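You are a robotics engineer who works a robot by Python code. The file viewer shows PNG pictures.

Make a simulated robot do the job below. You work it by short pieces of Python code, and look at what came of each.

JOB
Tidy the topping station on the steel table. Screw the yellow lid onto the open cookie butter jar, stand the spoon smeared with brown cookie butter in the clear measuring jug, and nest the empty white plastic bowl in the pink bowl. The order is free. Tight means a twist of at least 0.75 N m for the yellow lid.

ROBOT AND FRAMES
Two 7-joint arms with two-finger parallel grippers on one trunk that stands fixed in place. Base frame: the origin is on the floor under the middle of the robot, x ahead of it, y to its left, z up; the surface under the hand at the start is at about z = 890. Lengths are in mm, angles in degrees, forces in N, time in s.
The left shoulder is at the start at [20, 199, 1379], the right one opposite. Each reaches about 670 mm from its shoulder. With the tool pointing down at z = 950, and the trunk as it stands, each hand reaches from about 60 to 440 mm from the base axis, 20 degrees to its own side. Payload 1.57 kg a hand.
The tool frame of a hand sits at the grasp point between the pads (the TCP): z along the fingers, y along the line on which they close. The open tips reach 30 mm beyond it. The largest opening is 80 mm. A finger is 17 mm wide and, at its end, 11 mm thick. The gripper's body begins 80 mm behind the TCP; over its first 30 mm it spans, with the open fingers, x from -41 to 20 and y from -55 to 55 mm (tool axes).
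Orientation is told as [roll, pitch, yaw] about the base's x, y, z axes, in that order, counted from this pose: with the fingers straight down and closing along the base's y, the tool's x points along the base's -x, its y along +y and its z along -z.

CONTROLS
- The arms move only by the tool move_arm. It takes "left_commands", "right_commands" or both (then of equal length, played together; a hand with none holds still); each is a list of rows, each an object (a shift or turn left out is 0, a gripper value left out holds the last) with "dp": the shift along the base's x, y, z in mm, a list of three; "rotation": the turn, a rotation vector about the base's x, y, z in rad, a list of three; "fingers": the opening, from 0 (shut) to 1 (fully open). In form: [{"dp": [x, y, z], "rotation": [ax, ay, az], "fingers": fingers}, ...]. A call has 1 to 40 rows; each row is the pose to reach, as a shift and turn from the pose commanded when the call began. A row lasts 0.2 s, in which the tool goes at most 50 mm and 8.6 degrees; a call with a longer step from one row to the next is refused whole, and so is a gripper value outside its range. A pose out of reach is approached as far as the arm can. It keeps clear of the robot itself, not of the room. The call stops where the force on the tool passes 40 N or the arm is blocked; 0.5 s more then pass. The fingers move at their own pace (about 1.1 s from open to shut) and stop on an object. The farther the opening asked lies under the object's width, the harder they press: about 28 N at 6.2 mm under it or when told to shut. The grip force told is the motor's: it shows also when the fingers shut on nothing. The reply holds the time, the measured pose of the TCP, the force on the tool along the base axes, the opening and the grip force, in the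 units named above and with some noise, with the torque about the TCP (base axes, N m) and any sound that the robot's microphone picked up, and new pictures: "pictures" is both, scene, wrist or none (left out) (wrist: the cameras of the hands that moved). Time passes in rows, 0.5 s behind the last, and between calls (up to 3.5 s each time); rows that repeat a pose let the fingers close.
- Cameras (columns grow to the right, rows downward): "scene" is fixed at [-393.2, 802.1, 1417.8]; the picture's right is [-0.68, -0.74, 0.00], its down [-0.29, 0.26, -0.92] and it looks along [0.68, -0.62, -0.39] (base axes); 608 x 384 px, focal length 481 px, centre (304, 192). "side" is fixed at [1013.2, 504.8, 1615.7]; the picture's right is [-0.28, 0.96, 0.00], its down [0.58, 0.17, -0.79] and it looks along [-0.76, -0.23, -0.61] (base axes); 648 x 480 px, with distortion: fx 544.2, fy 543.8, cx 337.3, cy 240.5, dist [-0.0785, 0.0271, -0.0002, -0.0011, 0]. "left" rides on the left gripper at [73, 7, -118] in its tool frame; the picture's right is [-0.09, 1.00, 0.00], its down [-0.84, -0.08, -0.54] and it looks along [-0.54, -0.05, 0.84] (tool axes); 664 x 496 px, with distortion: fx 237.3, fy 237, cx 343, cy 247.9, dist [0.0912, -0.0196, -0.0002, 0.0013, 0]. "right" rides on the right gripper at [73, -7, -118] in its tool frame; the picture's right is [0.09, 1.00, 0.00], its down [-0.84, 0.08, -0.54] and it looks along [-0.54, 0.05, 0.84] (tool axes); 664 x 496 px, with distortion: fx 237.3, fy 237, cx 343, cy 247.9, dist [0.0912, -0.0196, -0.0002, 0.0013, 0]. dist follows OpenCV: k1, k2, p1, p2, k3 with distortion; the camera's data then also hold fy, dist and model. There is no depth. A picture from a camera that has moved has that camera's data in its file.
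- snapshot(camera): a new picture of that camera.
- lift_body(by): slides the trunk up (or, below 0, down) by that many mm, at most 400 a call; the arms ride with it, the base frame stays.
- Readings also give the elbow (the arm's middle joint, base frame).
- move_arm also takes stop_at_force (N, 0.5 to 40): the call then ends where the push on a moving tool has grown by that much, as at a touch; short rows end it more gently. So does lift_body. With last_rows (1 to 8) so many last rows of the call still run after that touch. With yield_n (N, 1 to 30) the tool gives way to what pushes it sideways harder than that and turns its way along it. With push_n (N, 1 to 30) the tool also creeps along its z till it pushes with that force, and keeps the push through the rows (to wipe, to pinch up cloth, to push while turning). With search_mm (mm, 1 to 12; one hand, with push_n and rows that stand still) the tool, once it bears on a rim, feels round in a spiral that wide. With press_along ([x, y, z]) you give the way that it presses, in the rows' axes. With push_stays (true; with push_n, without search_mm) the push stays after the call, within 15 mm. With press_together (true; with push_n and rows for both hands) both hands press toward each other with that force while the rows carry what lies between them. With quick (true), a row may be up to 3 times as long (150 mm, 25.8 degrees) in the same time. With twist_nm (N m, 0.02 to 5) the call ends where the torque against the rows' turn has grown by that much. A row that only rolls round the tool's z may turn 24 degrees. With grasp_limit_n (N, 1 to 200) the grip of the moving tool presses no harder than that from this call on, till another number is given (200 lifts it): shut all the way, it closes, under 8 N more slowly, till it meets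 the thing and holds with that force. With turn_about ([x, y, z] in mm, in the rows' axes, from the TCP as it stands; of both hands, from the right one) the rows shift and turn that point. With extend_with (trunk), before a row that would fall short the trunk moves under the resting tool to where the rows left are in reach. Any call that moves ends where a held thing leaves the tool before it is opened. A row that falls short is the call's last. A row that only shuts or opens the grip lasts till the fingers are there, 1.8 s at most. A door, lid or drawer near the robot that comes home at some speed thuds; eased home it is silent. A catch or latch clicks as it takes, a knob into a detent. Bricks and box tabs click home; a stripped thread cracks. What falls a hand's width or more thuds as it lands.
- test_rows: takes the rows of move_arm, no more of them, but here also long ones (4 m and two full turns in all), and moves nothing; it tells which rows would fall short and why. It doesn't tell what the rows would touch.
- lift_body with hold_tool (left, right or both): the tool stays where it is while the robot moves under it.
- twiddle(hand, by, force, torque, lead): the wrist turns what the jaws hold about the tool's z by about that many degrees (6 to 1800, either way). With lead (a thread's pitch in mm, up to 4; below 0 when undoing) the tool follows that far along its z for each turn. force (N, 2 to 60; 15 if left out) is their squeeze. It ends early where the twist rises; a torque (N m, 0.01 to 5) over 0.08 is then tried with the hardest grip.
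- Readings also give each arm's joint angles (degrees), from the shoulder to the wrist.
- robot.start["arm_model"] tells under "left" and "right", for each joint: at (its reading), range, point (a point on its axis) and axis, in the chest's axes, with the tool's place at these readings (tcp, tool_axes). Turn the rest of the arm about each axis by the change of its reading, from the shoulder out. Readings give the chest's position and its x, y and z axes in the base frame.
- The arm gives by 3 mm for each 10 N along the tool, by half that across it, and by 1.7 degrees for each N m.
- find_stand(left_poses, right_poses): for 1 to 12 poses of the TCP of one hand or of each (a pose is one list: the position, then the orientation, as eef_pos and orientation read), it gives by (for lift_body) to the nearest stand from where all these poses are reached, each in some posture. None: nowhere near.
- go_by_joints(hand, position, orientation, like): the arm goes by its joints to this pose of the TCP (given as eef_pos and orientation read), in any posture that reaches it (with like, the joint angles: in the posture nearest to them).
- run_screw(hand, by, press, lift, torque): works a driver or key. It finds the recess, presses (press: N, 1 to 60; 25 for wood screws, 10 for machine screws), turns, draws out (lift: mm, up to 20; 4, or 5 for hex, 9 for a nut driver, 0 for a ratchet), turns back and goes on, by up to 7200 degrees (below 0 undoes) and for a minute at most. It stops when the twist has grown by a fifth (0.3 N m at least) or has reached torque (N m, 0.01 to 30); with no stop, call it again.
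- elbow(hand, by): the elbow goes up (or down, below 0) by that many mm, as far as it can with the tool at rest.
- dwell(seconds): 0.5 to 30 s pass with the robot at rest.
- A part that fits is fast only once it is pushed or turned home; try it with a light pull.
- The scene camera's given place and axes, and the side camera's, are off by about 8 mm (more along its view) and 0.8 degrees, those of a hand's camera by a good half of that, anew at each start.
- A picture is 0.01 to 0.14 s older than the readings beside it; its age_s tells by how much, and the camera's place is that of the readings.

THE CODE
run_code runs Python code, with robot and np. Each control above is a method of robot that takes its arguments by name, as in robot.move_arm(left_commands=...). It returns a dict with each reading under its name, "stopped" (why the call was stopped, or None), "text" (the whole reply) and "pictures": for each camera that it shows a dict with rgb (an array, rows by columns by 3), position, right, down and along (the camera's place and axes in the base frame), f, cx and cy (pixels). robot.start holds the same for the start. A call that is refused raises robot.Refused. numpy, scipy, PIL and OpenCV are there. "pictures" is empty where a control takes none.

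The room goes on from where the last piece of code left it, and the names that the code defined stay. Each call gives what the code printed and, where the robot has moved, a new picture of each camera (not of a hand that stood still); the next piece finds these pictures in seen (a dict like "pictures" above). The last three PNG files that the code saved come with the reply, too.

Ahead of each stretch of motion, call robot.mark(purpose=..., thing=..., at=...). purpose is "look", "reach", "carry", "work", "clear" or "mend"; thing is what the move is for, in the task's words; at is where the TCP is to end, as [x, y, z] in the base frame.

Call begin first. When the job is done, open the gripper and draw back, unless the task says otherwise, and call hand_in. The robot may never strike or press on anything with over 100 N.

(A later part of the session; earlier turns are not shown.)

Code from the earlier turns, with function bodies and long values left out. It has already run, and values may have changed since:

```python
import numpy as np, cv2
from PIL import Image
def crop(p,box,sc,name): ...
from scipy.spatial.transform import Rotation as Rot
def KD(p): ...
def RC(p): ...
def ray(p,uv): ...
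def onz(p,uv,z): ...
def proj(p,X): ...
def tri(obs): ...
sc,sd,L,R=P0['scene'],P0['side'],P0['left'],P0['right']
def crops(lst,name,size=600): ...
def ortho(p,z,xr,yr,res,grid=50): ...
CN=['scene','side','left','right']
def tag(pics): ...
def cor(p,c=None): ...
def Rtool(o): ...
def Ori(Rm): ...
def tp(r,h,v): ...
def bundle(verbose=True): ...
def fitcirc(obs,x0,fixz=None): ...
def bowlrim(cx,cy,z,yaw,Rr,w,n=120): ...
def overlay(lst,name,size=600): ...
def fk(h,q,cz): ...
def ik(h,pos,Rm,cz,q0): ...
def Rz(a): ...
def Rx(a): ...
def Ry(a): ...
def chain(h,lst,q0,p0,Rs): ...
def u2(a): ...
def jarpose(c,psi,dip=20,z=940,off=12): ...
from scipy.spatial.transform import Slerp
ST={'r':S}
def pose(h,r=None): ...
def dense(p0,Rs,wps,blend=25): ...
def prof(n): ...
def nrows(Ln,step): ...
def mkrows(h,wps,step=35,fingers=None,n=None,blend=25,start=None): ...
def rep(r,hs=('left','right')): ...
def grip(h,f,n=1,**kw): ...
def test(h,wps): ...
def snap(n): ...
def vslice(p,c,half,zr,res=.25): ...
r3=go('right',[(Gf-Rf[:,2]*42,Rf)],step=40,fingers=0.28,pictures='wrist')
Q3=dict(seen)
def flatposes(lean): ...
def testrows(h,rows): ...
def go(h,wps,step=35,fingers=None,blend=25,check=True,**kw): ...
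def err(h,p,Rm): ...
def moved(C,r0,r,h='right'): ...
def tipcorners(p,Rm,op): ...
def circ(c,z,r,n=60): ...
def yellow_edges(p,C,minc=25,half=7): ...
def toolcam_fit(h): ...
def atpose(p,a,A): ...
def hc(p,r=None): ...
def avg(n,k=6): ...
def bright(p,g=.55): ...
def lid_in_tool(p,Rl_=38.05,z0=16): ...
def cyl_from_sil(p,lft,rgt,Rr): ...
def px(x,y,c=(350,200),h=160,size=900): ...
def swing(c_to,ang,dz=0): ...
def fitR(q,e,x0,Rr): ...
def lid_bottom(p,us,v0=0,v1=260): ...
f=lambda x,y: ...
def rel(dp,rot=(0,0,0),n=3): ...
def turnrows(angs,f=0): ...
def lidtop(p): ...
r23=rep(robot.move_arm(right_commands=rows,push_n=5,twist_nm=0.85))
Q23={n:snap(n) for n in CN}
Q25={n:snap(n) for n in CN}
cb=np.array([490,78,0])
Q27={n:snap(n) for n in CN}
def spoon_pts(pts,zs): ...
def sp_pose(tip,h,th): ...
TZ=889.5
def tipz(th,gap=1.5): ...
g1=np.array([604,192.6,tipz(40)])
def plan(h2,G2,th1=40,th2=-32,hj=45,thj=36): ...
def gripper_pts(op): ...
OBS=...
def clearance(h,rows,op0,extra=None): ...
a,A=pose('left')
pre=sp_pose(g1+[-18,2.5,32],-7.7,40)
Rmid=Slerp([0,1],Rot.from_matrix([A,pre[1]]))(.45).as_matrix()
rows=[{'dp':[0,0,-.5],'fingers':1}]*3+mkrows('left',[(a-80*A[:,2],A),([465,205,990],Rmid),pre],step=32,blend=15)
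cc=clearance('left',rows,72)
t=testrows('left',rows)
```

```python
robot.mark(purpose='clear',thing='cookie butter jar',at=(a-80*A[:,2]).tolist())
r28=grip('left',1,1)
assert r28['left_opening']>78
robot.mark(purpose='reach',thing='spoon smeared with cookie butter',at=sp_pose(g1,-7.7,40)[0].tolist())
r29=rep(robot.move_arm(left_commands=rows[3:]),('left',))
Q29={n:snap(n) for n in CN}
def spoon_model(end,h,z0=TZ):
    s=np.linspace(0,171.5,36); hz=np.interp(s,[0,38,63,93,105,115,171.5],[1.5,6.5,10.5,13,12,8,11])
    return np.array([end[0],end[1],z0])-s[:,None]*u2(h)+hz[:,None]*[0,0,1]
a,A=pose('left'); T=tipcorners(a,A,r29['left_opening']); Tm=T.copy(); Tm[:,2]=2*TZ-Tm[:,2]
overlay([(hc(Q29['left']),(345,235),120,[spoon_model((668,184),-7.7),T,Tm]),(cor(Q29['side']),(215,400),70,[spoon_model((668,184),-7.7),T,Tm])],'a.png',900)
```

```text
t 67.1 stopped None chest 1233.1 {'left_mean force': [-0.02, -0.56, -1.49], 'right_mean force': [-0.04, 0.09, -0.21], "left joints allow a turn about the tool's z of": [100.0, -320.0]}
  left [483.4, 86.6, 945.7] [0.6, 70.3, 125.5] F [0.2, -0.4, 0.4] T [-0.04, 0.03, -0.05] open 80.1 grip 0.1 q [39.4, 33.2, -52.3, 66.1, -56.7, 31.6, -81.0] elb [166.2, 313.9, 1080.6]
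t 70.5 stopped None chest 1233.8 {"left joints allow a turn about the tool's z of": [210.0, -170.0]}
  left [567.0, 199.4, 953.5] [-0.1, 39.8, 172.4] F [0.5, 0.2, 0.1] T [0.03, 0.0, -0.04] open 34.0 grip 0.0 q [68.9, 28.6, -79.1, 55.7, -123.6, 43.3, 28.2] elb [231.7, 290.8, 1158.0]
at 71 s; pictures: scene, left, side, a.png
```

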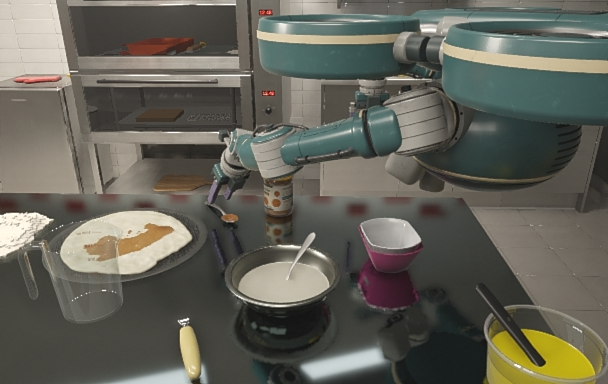

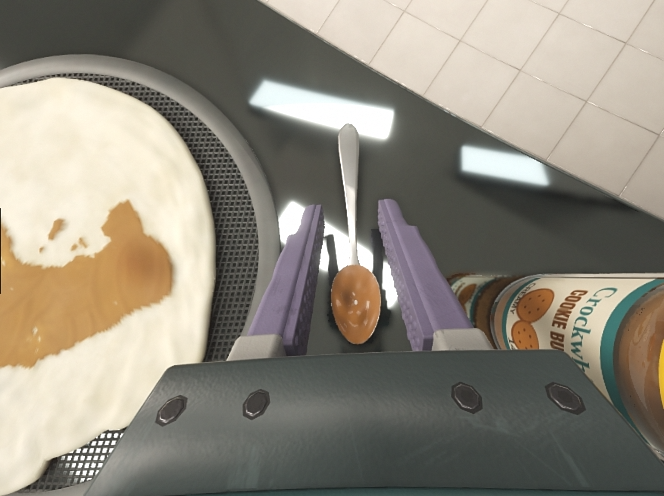

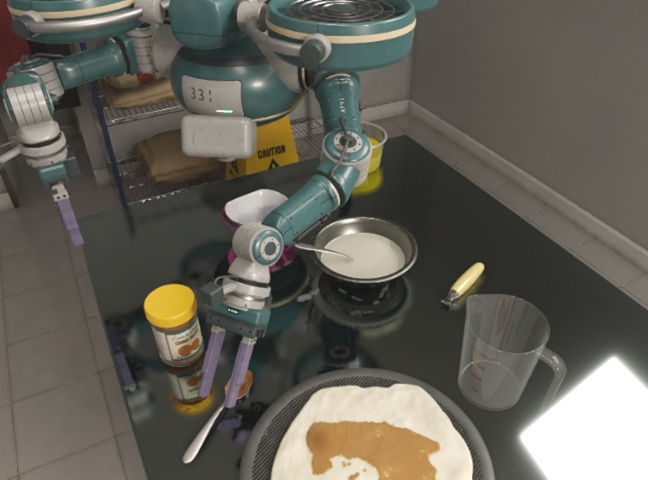

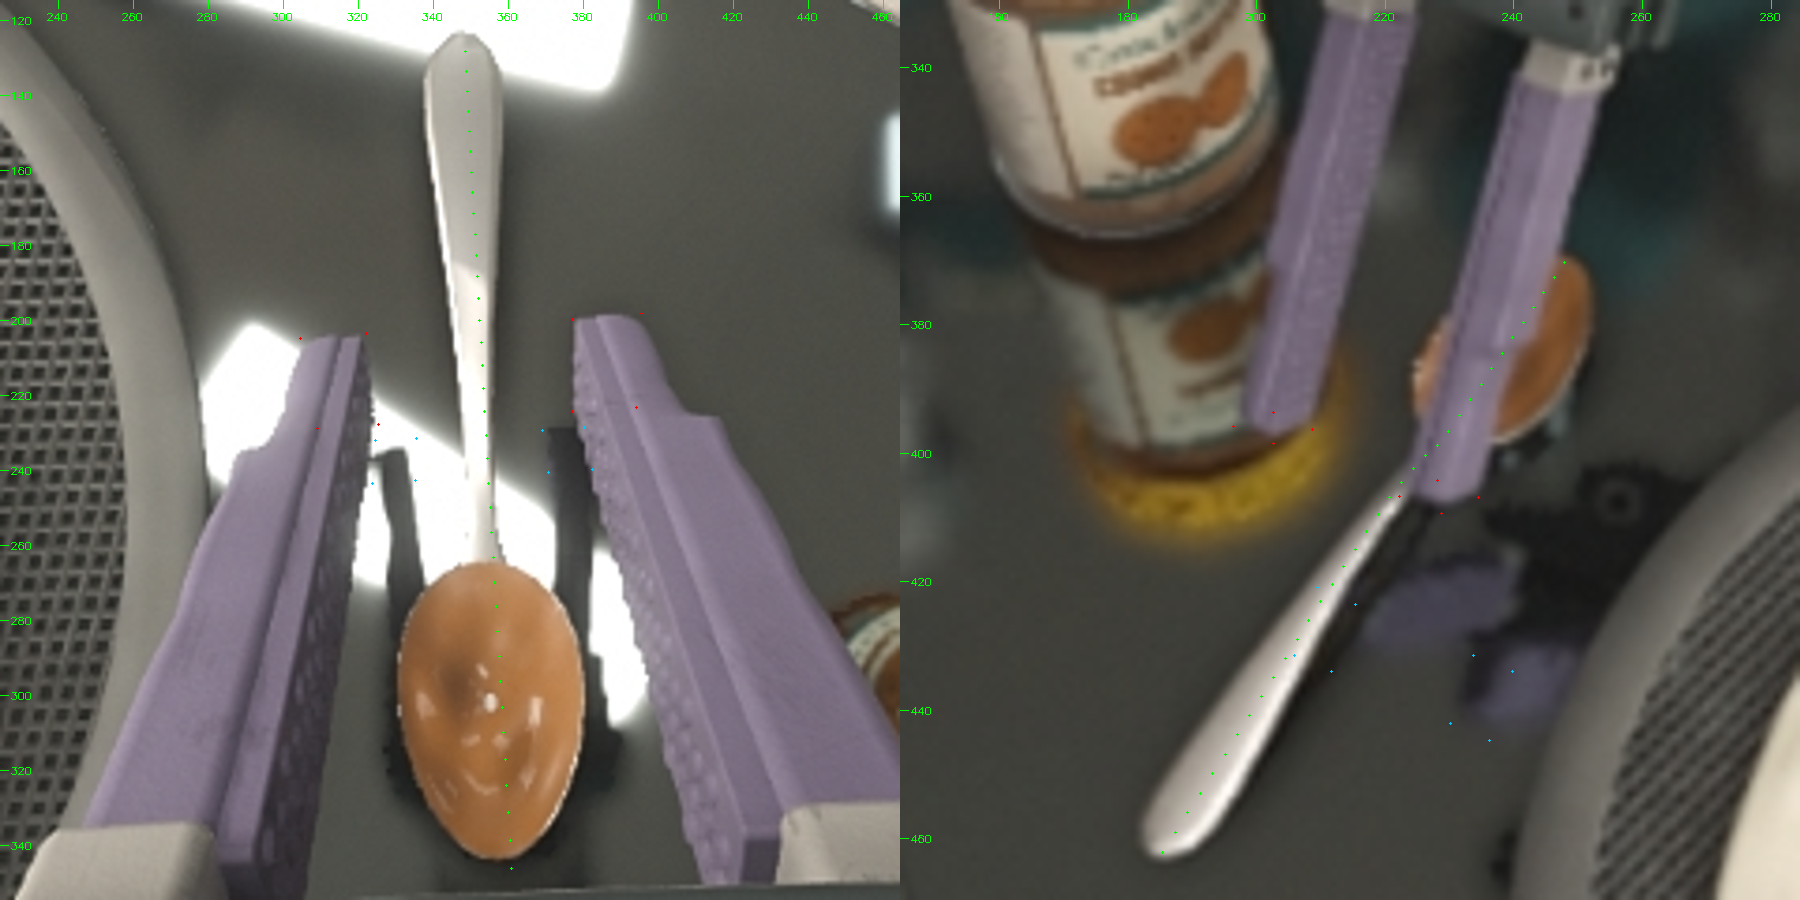

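```python
G1=sp_pose(g1+[0,1.5,0],-7.7,40)
r30=go('left',[G1],step=12,stop_at_force=4)
if r30['stopped'] is None:
    r31=grip('left',0,1,grasp_limit_n=7.5)
Q31={n:snap(n) for n in CN}
overlay([(hc(Q31['left']),(345,235),150,[spoon_model((668,185.5),-7.7)]),(cor(Q31['side']),(215,410),60,[]),(cor(Q31['scene']),(220,205),30,[])],'a.png',620)
```

```text
t 72.6 stopped None chest 1233.9 {"left joints allow a turn about the tool's z of": [180.0, -170.0]}
  left [583.5, 195.4, 919.7] [0.0, 39.9, 172.5] F [-2.0, 0.8, 1.3] T [0.01, 0.04, -0.01] open 34.0 grip 0.1 q [67.0, 15.7, -76.6, 29.8, -114.2, 34.8, 10.7] elb [242.5, 241.0, 1147.8]
t 74.8 stopped None chest 1233.8 {'left_mean force': [0.03, 0.05, 0.19], 'right_mean force': [-0.15, -0.04, -0.09], "left joints allow a turn about the tool's z of": [180.0, -170.0]}
  left [583.7, 195.2, 920.0] [0.0, 39.9, 172.5] F [0.1, -0.4, 0.9] T [0.02, -0.01, -0.03] open 8.0 grip 10.2 q [67.0, 15.8, -76.6, 30.0, -114.3, 34.8, 10.8] elb [240.4, 239.3, 1146.1]
at 75 s; pictures: scene, left, side, a.png
```

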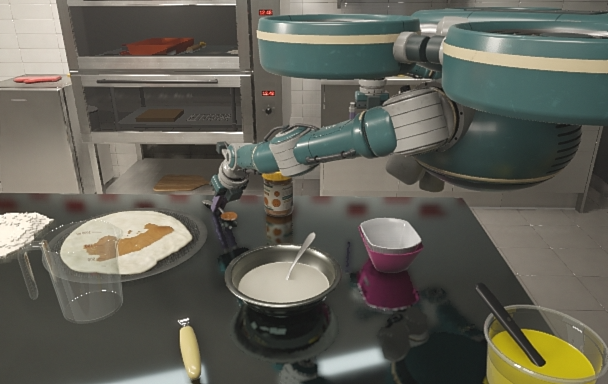

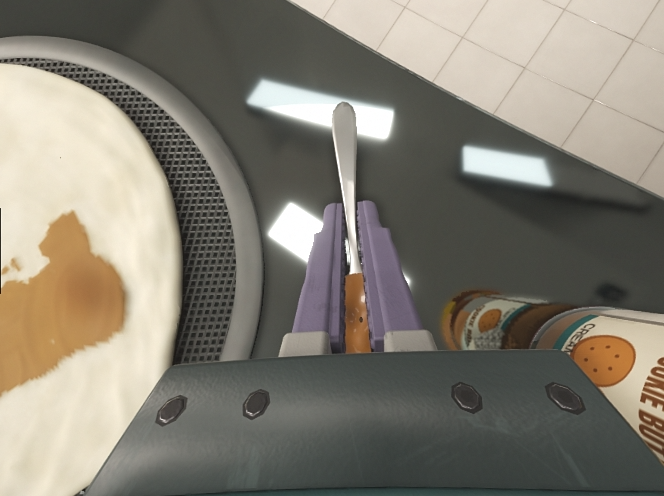

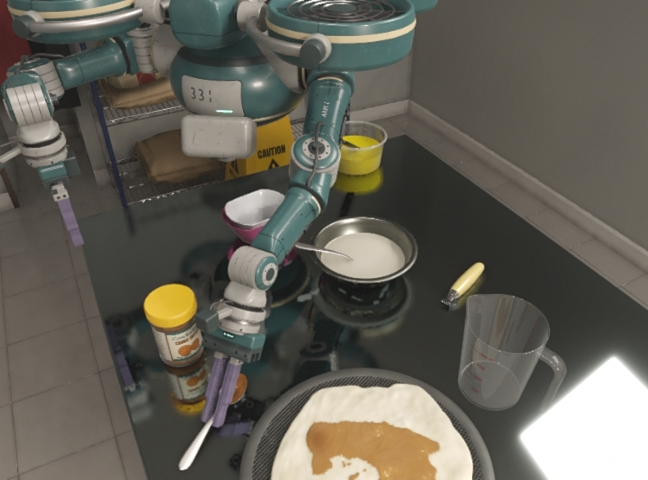

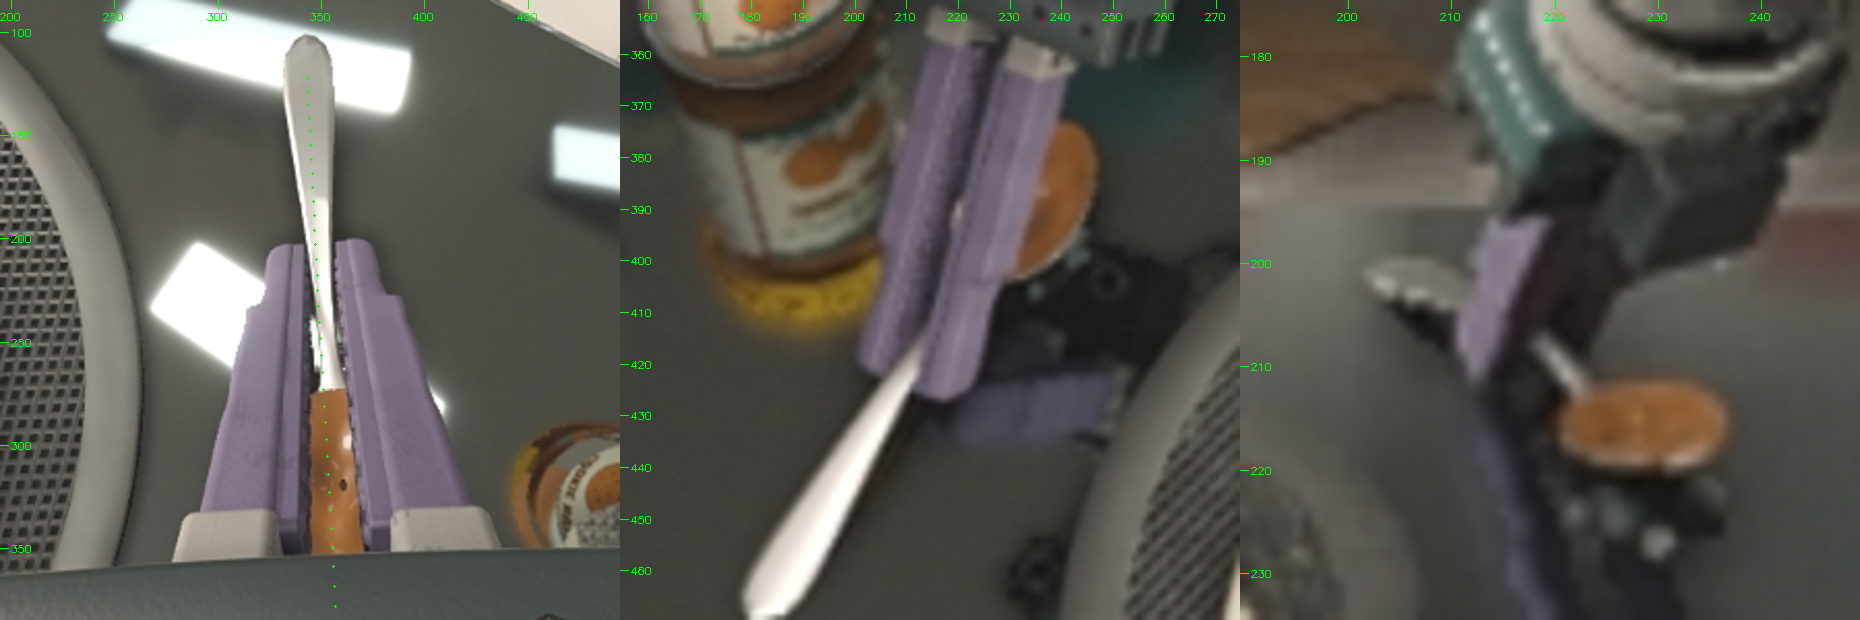

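```python
print(tri([(hc(Q31['left']),(343.5,101.3)),(cor(Q31['side']),(180.5,469.3)),(cor(Q31['scene']),(201.7,200.3))]))
print(tri([(cor(Q31['side']),(233.5,388.5)),(cor(Q31['scene']),(228.3,215.4))]))
H2=78; G2=np.array([372,225,tipz(40)])
robot.mark(purpose='carry',thing='spoon smeared with cookie butter',at=sp_pose(G2,H2,40)[0].tolist())
r32=go('left',[sp_pose(g1+[-4,2,14],-7.7,40),sp_pose(g1+[-35,12,20],-4,40)],step=14,blend=8)
Q32={n:snap(n) for n in CN}
overlay([(hc(Q32['left']),(345,235),150,[]),(cor(Q32['side']),(230,385),70,[]),(cor(Q32['scene']),(225,200),35,[])],'a.png',620)
```

```text
(array([681.7, 184.5, 891.8]), [array([-2.4,  1.1]), array([0.3, 1.2]), array([ 1. , -0.6])])
(array([537.4, 199.9, 900.1]), [array([0. , 0.1]), array([ 0., -0.])])
t 76.5 stopped None chest 1233.8 {"left joints allow a turn about the tool's z of": [240.0, -160.0]}
  left [551.6, 205.5, 936.8] [-0.3, 40.0, 175.5] F [0.3, -0.7, -0.1] T [-0.01, 0.01, -0.01] open 3.1 grip 8.0 q [66.1, 32.0, -80.1, 63.0, -131.7, 44.0, 39.4] elb [218.9, 304.7, 1148.6]
at 77 s; pictures: scene, left, side, a.png
```

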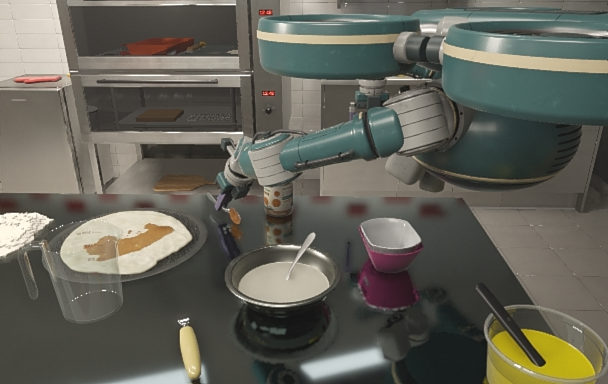

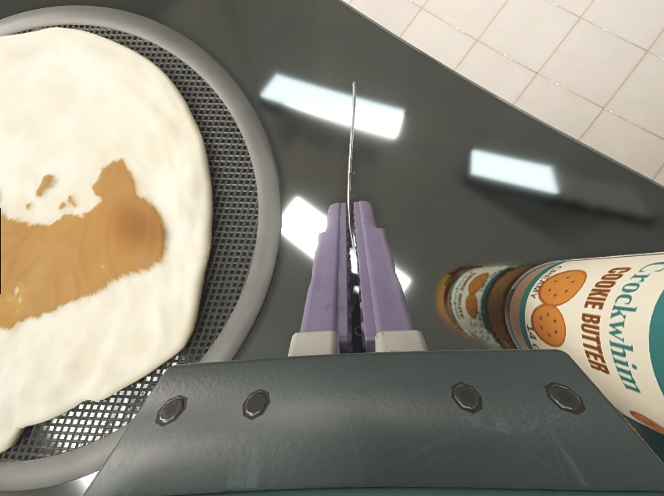

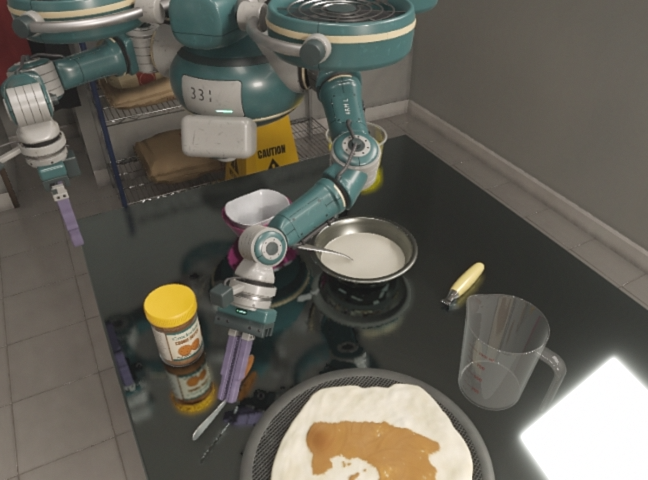

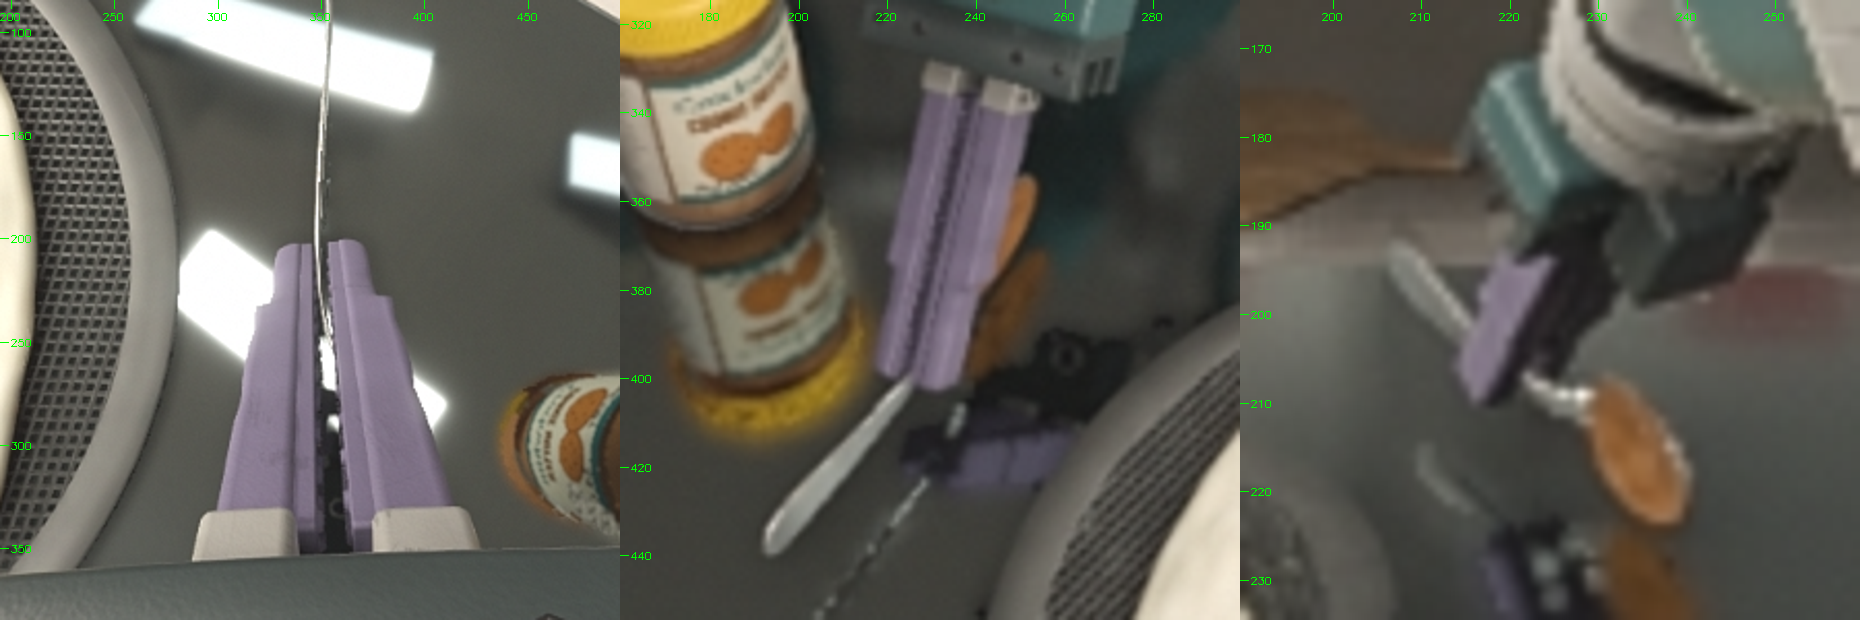

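```python
E,_=tri([(hc(Q32['left']),(353.5,82)),(cor(Q32['side']),(193.3,439.5)),(cor(Q32['scene']),(207,192))]); print(E,_)
a,A=pose('left')
def onplane(q,uv,p0,n):
    o,d=ray(q,uv); return o+d*((p0-o)@n)/(d@n)
def toolslice(q,xr=(-130,110),zr=(-60,150),res=.35,yoff=0,r=None):
    a,A=pose('left',r); xs=np.arange(xr[0],xr[1],res); zs=np.arange(zr[0],zr[1],res); X,Z=np.meshgrid(xs,zs)
    uv=proj(q,a+np.stack([X.ravel(),np.full(X.size,yoff),Z.ravel()],1)@A.T)
    im=cv2.remap(q['rgb'],uv[:,0].reshape(X.shape).astype('f4'),uv[:,1].reshape(X.shape).astype('f4'),cv2.INTER_CUBIC)
    f=lambda x,z:(int((x-xr[0])/res),int((z-zr[0])/res))
    for x in range(xr[0]//10*10+10,xr[1],10):
        if x%20==0: cv2.putText(im,str(x),(f(x,0)[0]-10,10),0,.35,(0,255,0),1)
        for z in range(zr[0]//10*10+10,zr[1],10):
            cv2.circle(im,f(x,z),1,(0,255,0),-1)
    for z in range(zr[0]//10*10+10,zr[1],10): cv2.putText(im,str(z),(2,f(0,z)[1]+4),0,.35,(0,255,0),1)
    cv2.rectangle(im,f(-8.5,-80),f(8.5,30),(255,0,0),1)
    return im
Image.fromarray(np.hstack([toolslice(cor(avg(n))) for n in ('scene','side')])).save('a.png')
print(A.T@(E-a))
crops([(Q32['left'],(350,220),35),(Q32['right'],(60,240),60)],'b.png',800)
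```

```text
[648.5 191.3 925.3] [array([0.9, 0. ]), array([-0.9, -1.1]), array([-0.8,  0.5])]
[67.46228841  6.92844843 71.5844693 ]
at 77 s; pictures: a.png, b.png
```

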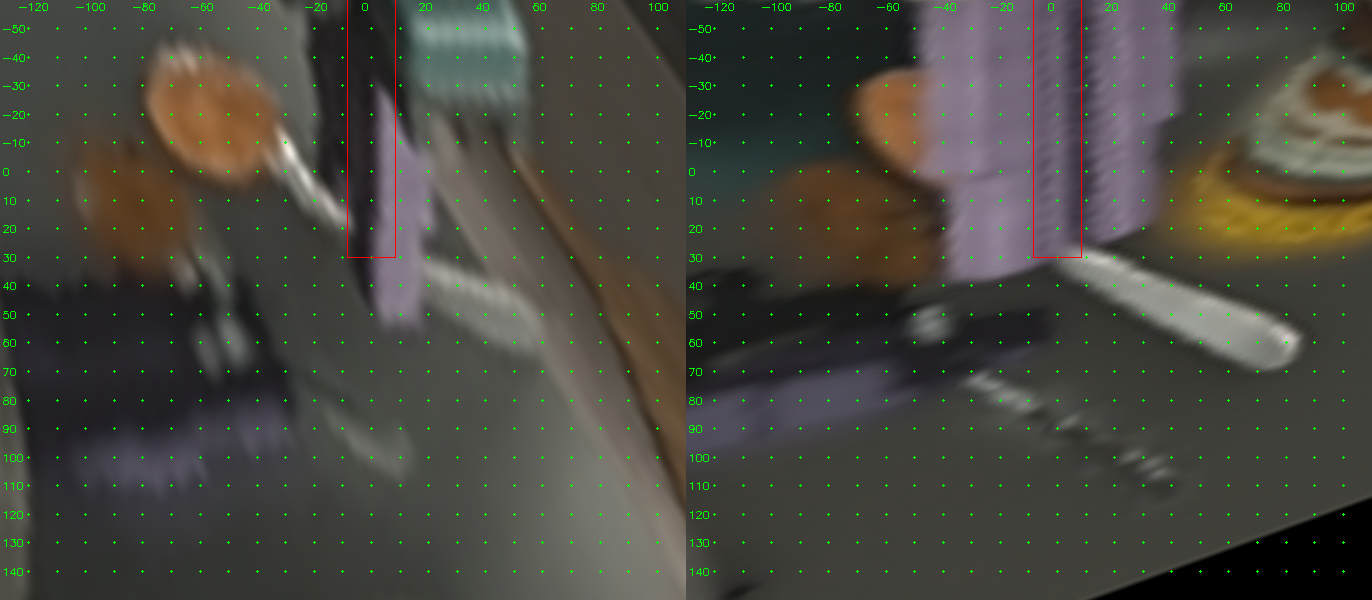

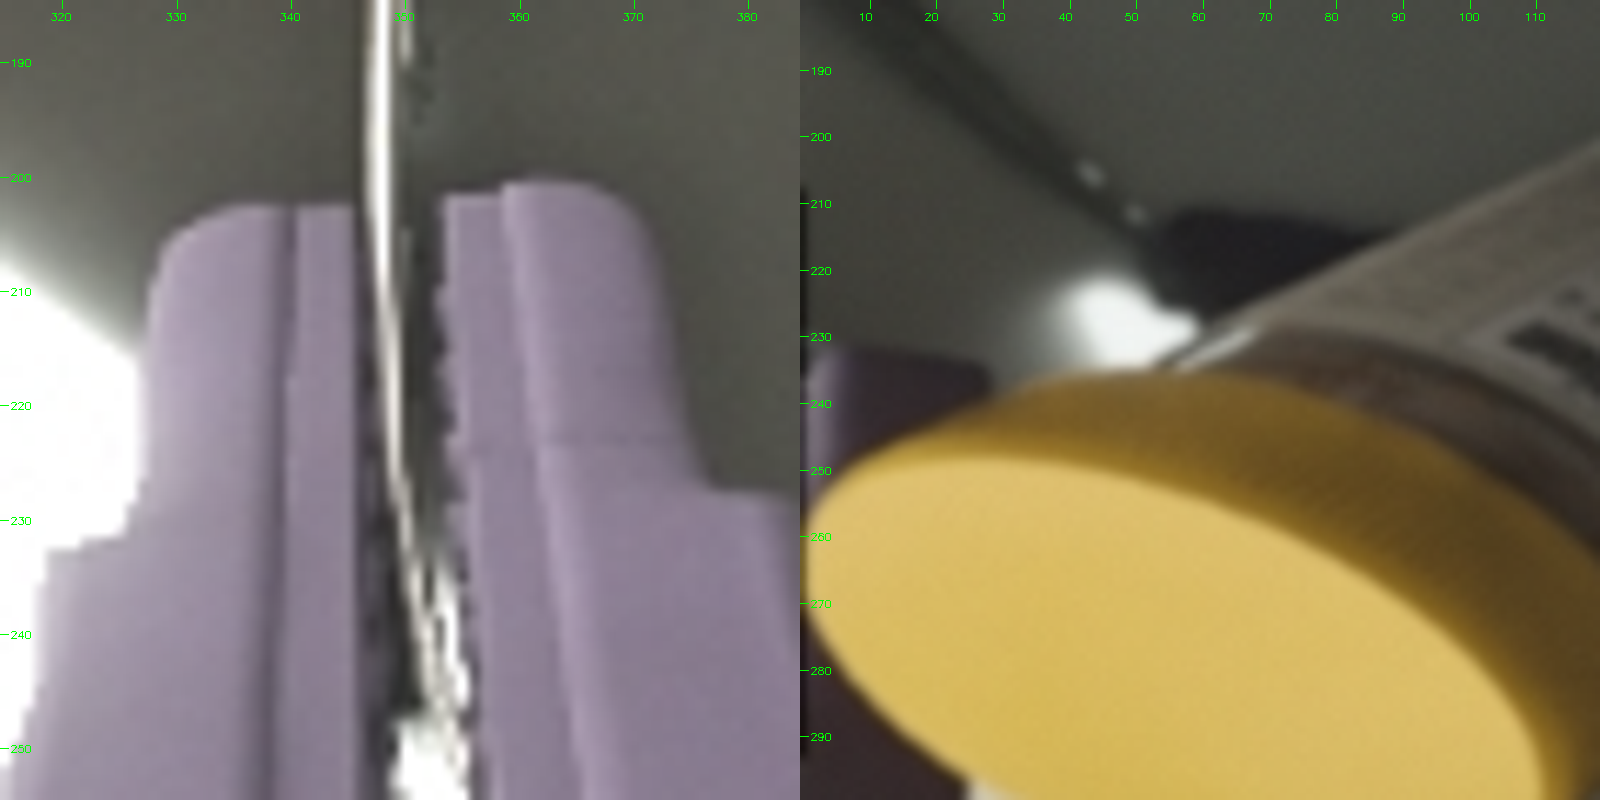

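```python
def gp_pose(g,h,th):
    Rm=Rtool([0,th,h+180]); return np.array(g,float)-25.5*Rm[:,2],Rm
def spoon_tool(ang,c=(0,25.5),lh=82):
    d=np.array([np.cos(np.radians(ang)),0,np.sin(np.radians(ang))]); n=np.array([-d[2],0,d[0]])
    s=np.linspace(0,171.5,36); w=np.interp(s,[0,4,14,40,90,114,122,140,160,171.5],[2,6,8,6.5,2.5,3.5,14,18,13,2])
    return np.vstack([np.array([c[0],0,c[1]])+(lh-s)[:,None]*d+k*w[:,None]*n for k in (-1,1)])
GP=np.array([372,245,TZ+19])
wps=[gp_pose([530,222,TZ+38],4,37),gp_pose([440,245,TZ+38],38,33),gp_pose(GP+[0,0,12],78,28)]
rows=mkrows('left',wps,step=28); cc=clearance('left',rows,3,spoon_tool(34)); print({k:min(v) for k,v in cc.items()},len(rows))
test('left',wps+[gp_pose(GP,78,0),gp_pose(GP,78,-36)])
assert min(min(v) for k,v in cc.items() if k!='table')>12
r33=go('left',wps,step=28)
Q33={n:snap(n) for n in CN}
Image.fromarray(np.hstack([toolslice(cor(avg(n))) for n in ('scene','side')])).save('a.png')
```

```text
{'jar': 38, 'steel': 76, 'milkspoon': 58, 'bowls': 116, 'jug': 200, 'pizza': 15, 'table': 6} 18
every row is in reach
t 80.6 stopped None chest 1234.1 {"left joints allow a turn about the tool's z of": [320.0, -40.0]}
  left [367.6, 233.4, 943.8] [-0.1, 28.1, -101.9] F [-0.8, 0.4, -0.9] T [0.0, 0.02, 0.01] open 3.1 grip 7.9 q [68.9, 35.1, -85.3, 95.0, -126.8, 104.9, 136.7] elb [215.8, 314.1, 1158.8]
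at 81 s; pictures: scene, left, side, a.png
```

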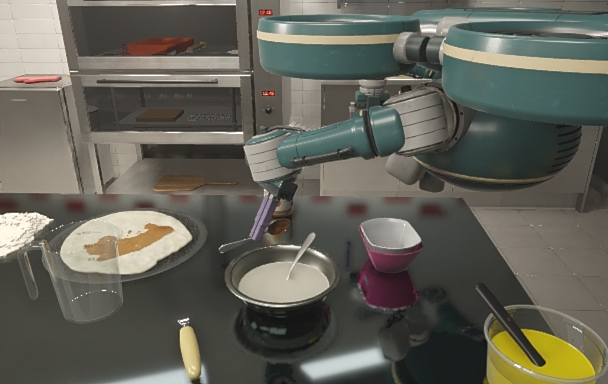

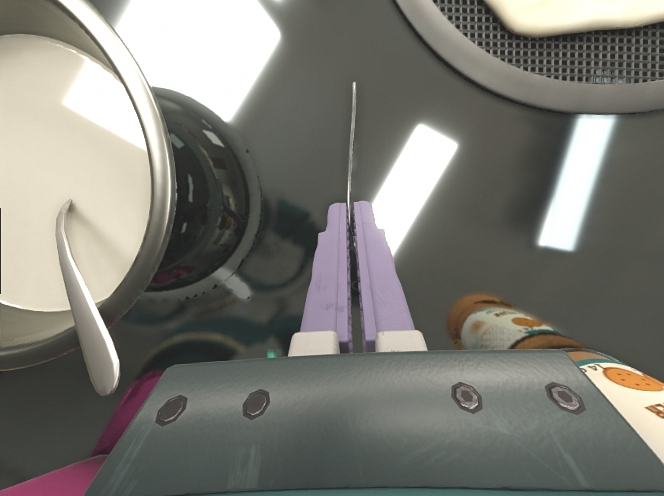

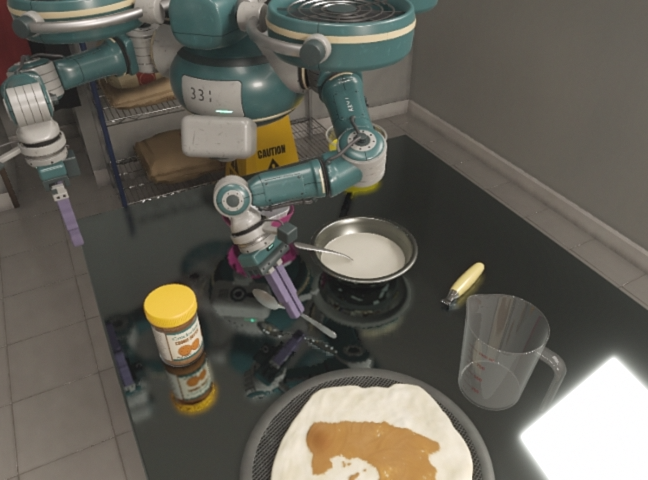

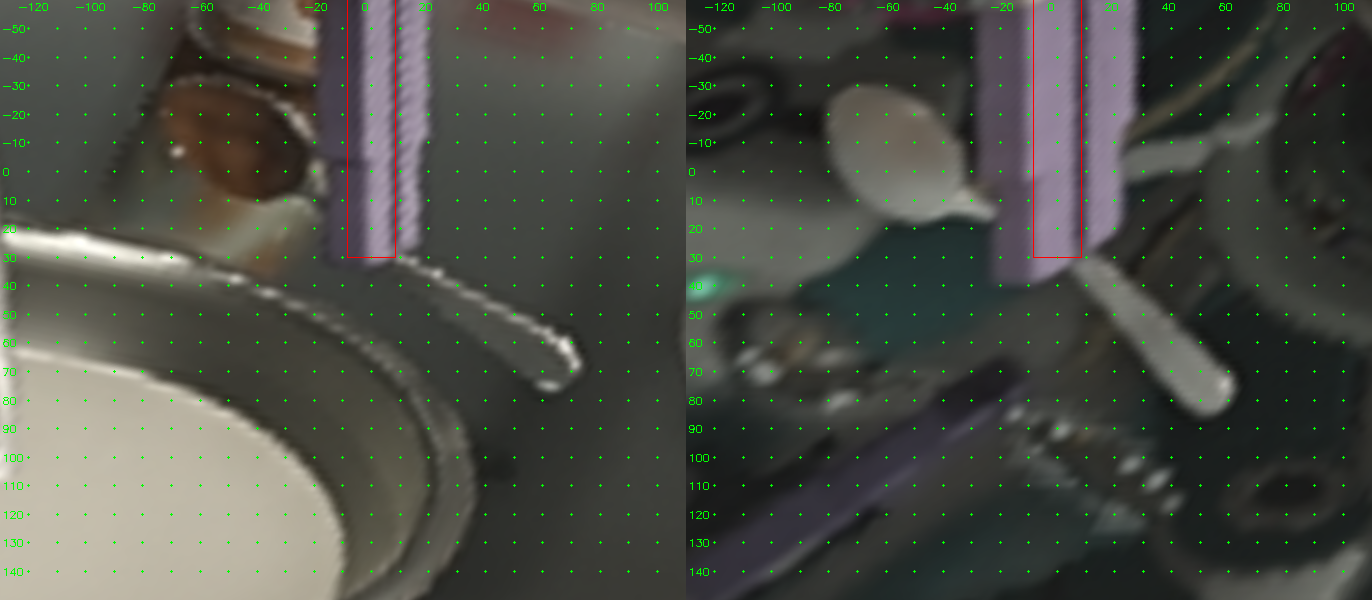

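```python
robot.mark(purpose='work',thing='spoon smeared with cookie butter',at=gp_pose(GP,78,-36)[0].tolist())
wps=[gp_pose(GP,78,24)]+[gp_pose(GP,78,t) for t in (16,8,0,-6)]
r34=go('left',wps,step=16,blend=5,stop_at_force=8)
Q34={n:snap(n) for n in CN}
Image.fromarray(np.hstack([toolslice(cor(avg(n))) for n in ('scene','side')])).save('a.png')
```

```text
t 83.9 stopped None chest 1234.1 {"left joints allow a turn about the tool's z of": [280.0, -60.0]}
  left [373.1, 248.3, 933.7] [0.3, -6.0, -102.0] F [0.3, -1.3, -0.1] T [0.05, 0.02, 0.01] open 3.1 grip 8.8 q [62.6, 50.0, -70.3, 85.0, -101.5, 84.3, 110.1] elb [177.4, 366.5, 1165.4]
at 84 s; pictures: scene, left, side, a.png
```

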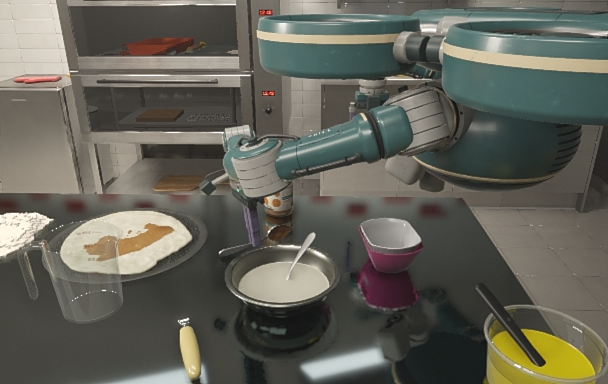

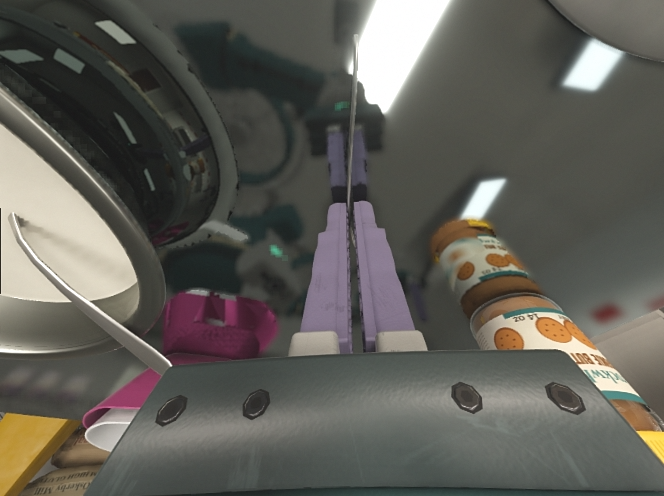

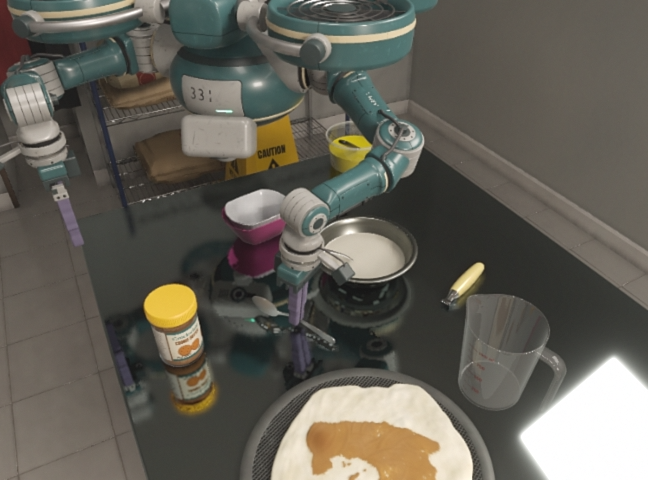

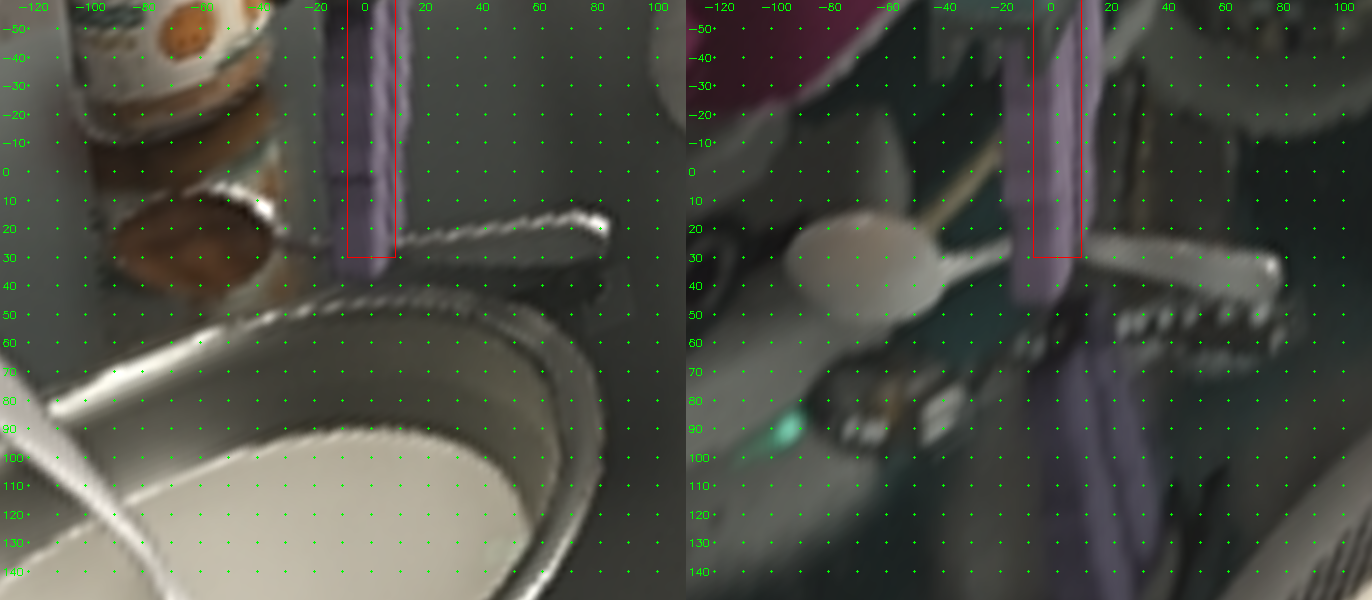

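```python
wps=[gp_pose(GP+[0,0,-1.5],78,t) for t in (-14,-22,-30,-36)]
r35=go('left',wps,step=16,blend=5,stop_at_force=8)
Q35={n:snap(n) for n in CN}
Image.fromarray(np.hstack([toolslice(cor(avg(n))) for n in ('scene','side')])).save('a.png')
jug=[circ((407,585),1033.8,58.5),circ((407,585),890.3,49.2)]
overlay([(hc(Q3['left'],r3),(555,205),70,jug),(cor(Q35['side']),(510,350),70,jug),(cor(Q35['scene']),(75,275),60,jug)],'b.png')
```

```text
t 86.8 stopped None chest 1234.1 {"left joints allow a turn about the tool's z of": [240.0, -100.0]}
  left [376.0, 258.2, 927.2] [-0.2, -36.1, -101.9] F [0.2, -0.1, -1.2] T [0.02, 0.0, 0.02] open 3.2 grip 8.9 q [58.8, 43.7, -60.4, 45.5, -75.7, 89.7, 72.4] elb [187.9, 349.4, 1146.8]
at 87 s; pictures: scene, left, side, a.png, b.png
```

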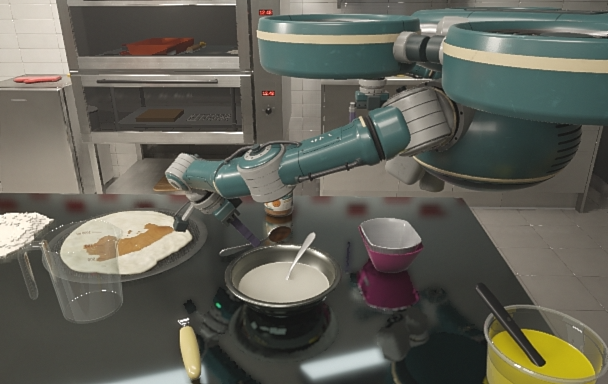

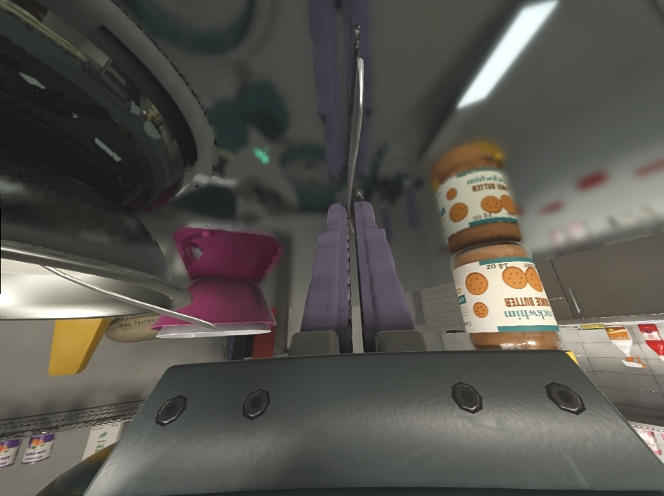

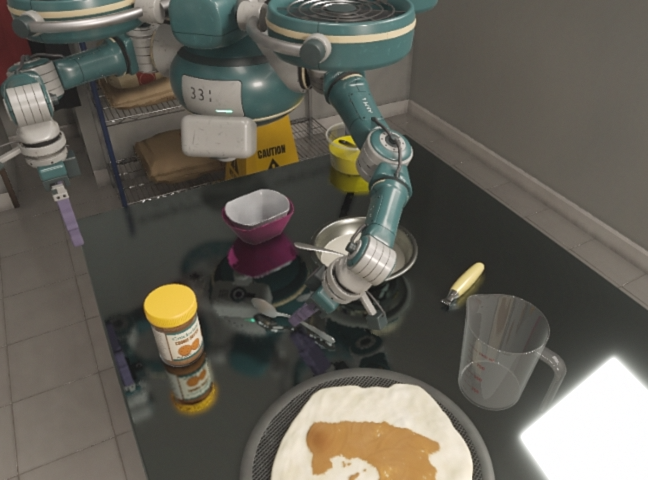

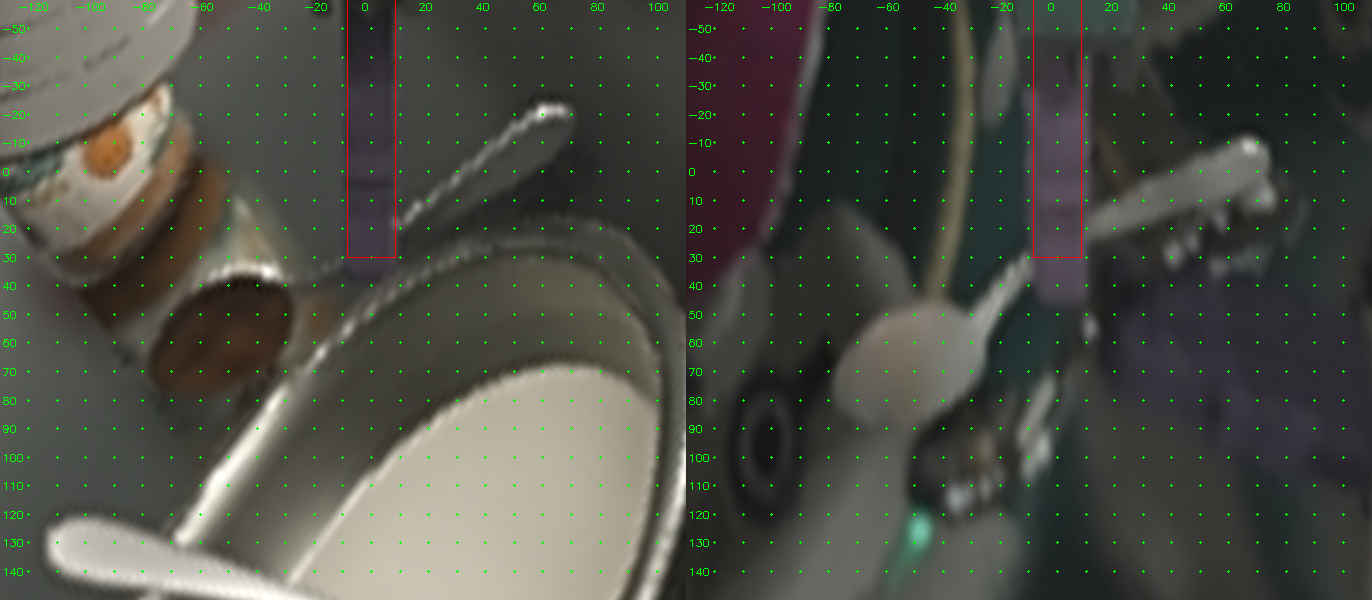

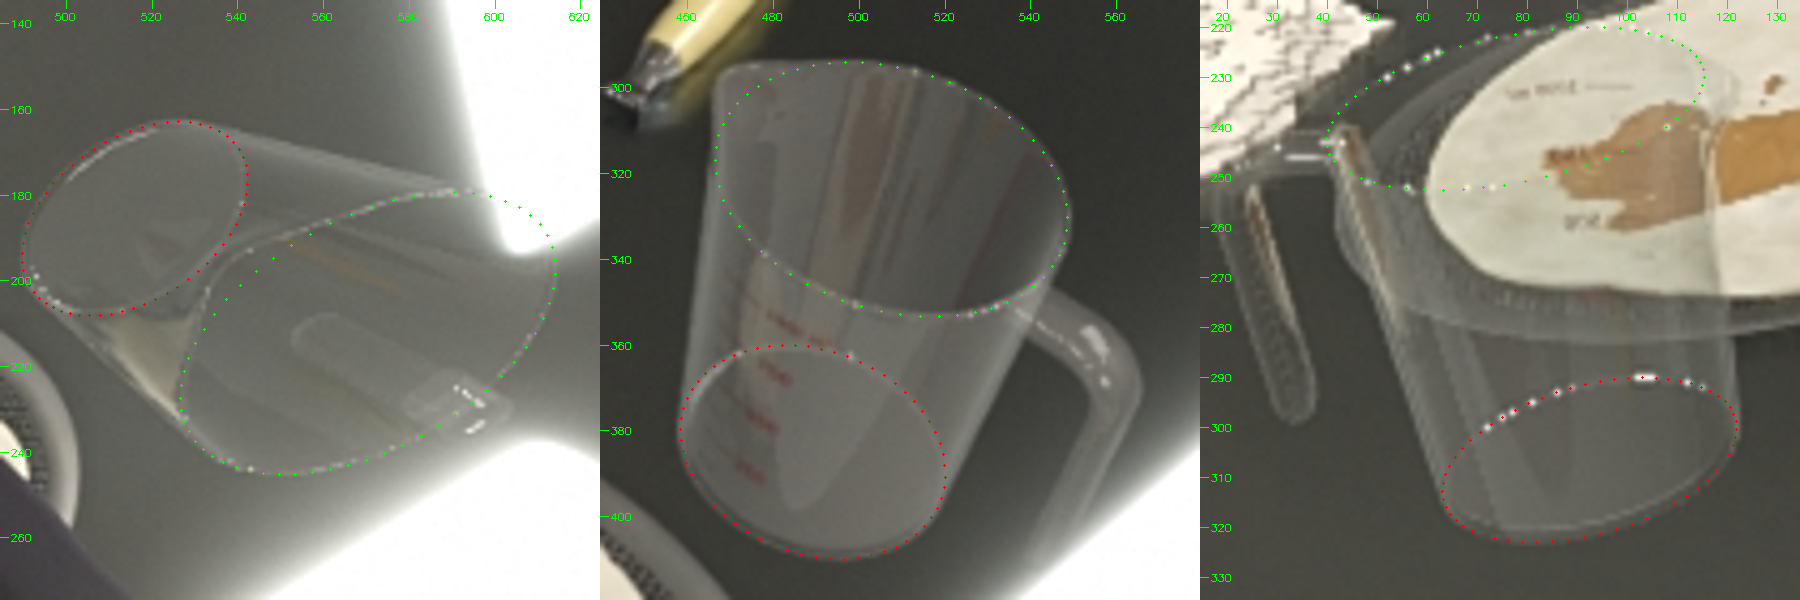

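```python
HJ=45; TJ=32
Rj_=Rtool([0,TJ,HJ+180]); GJ=np.array([407,585,975.5])+9*u2(HJ)-3.5*Rj_[:,1]
JP=[gp_pose([385,400,1090],60,8),gp_pose(GJ+[-25,-45,156],48,28),gp_pose(GJ+[0,0,152],HJ,TJ),gp_pose(GJ,HJ,TJ)]
print(robot.find_stand(left_poses=[list(p)+list(Ori(Rm)) for p,Rm in JP])['text'])
chain('left',[('j',p,Rm,1310) for p,Rm in JP],ST['r']['left_joint angles'],pose('left')[0]+[0,0,76],pose('left')[1])
def jugclear(p,Rm,P):
    W=p+P@Rm.T; r=np.linalg.norm(W[:,:2]-[407,585],axis=1); z=np.minimum(W[:,2],1034); rw=np.interp(z,[890,1034],[48.2,57.5])
    d=np.hypot(r-rw,W[:,2]-z)-1; i=d.argmin(); return d[i].round(1),P[i].round(),W[:,2].min().round(1)
SP=spoon_tool(-30,(0,26.5),81)+[0,6,0]
print(jugclear(*JP[-1],SP),jugclear(*JP[-1],gripper_pts(16)),jugclear(*JP[-2],SP))
```

```text
by: None
j [ 383.  397. 1115.] [   0.    8. -120.] q [  71.   61.  -57.   79. -110.  101.   72.] err 0.0 elb [ 153.  397. 1278.] wr [ 369.  372. 1323.]
j [ 378.  540. 1154.] [   0.   28. -132.] q [  69.   76.  -55.   75. -118.   82.   43.] err 0.0 elb [  98.  426. 1296.] wr [ 312.  467. 1339.]
j [ 401.  584. 1149.] [   0.   32. -135.] q [  71.   70.  -54.   56. -121.   73.   28.] err 0.0 elb [ 122.  416. 1292.] wr [ 323.  506. 1327.]
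j [401. 584. 997.] [   0.   32. -135.] q [  54.   60.  -62.   39. -113.   45.   28.] err 0.0 elb [ 141.  394. 1238.] wr [ 323.  506. 1175.]
(np.float64(7.2), array([65.,  6., -3.]), np.float64(893.8)) (np.float64(9.7), array([ -9., -23., -50.]), np.float64(966.9)) (np.float64(25.5), array([-79.,   6.,  70.]), np.float64(1045.8))
at 87 s; pictures: scene, side
```

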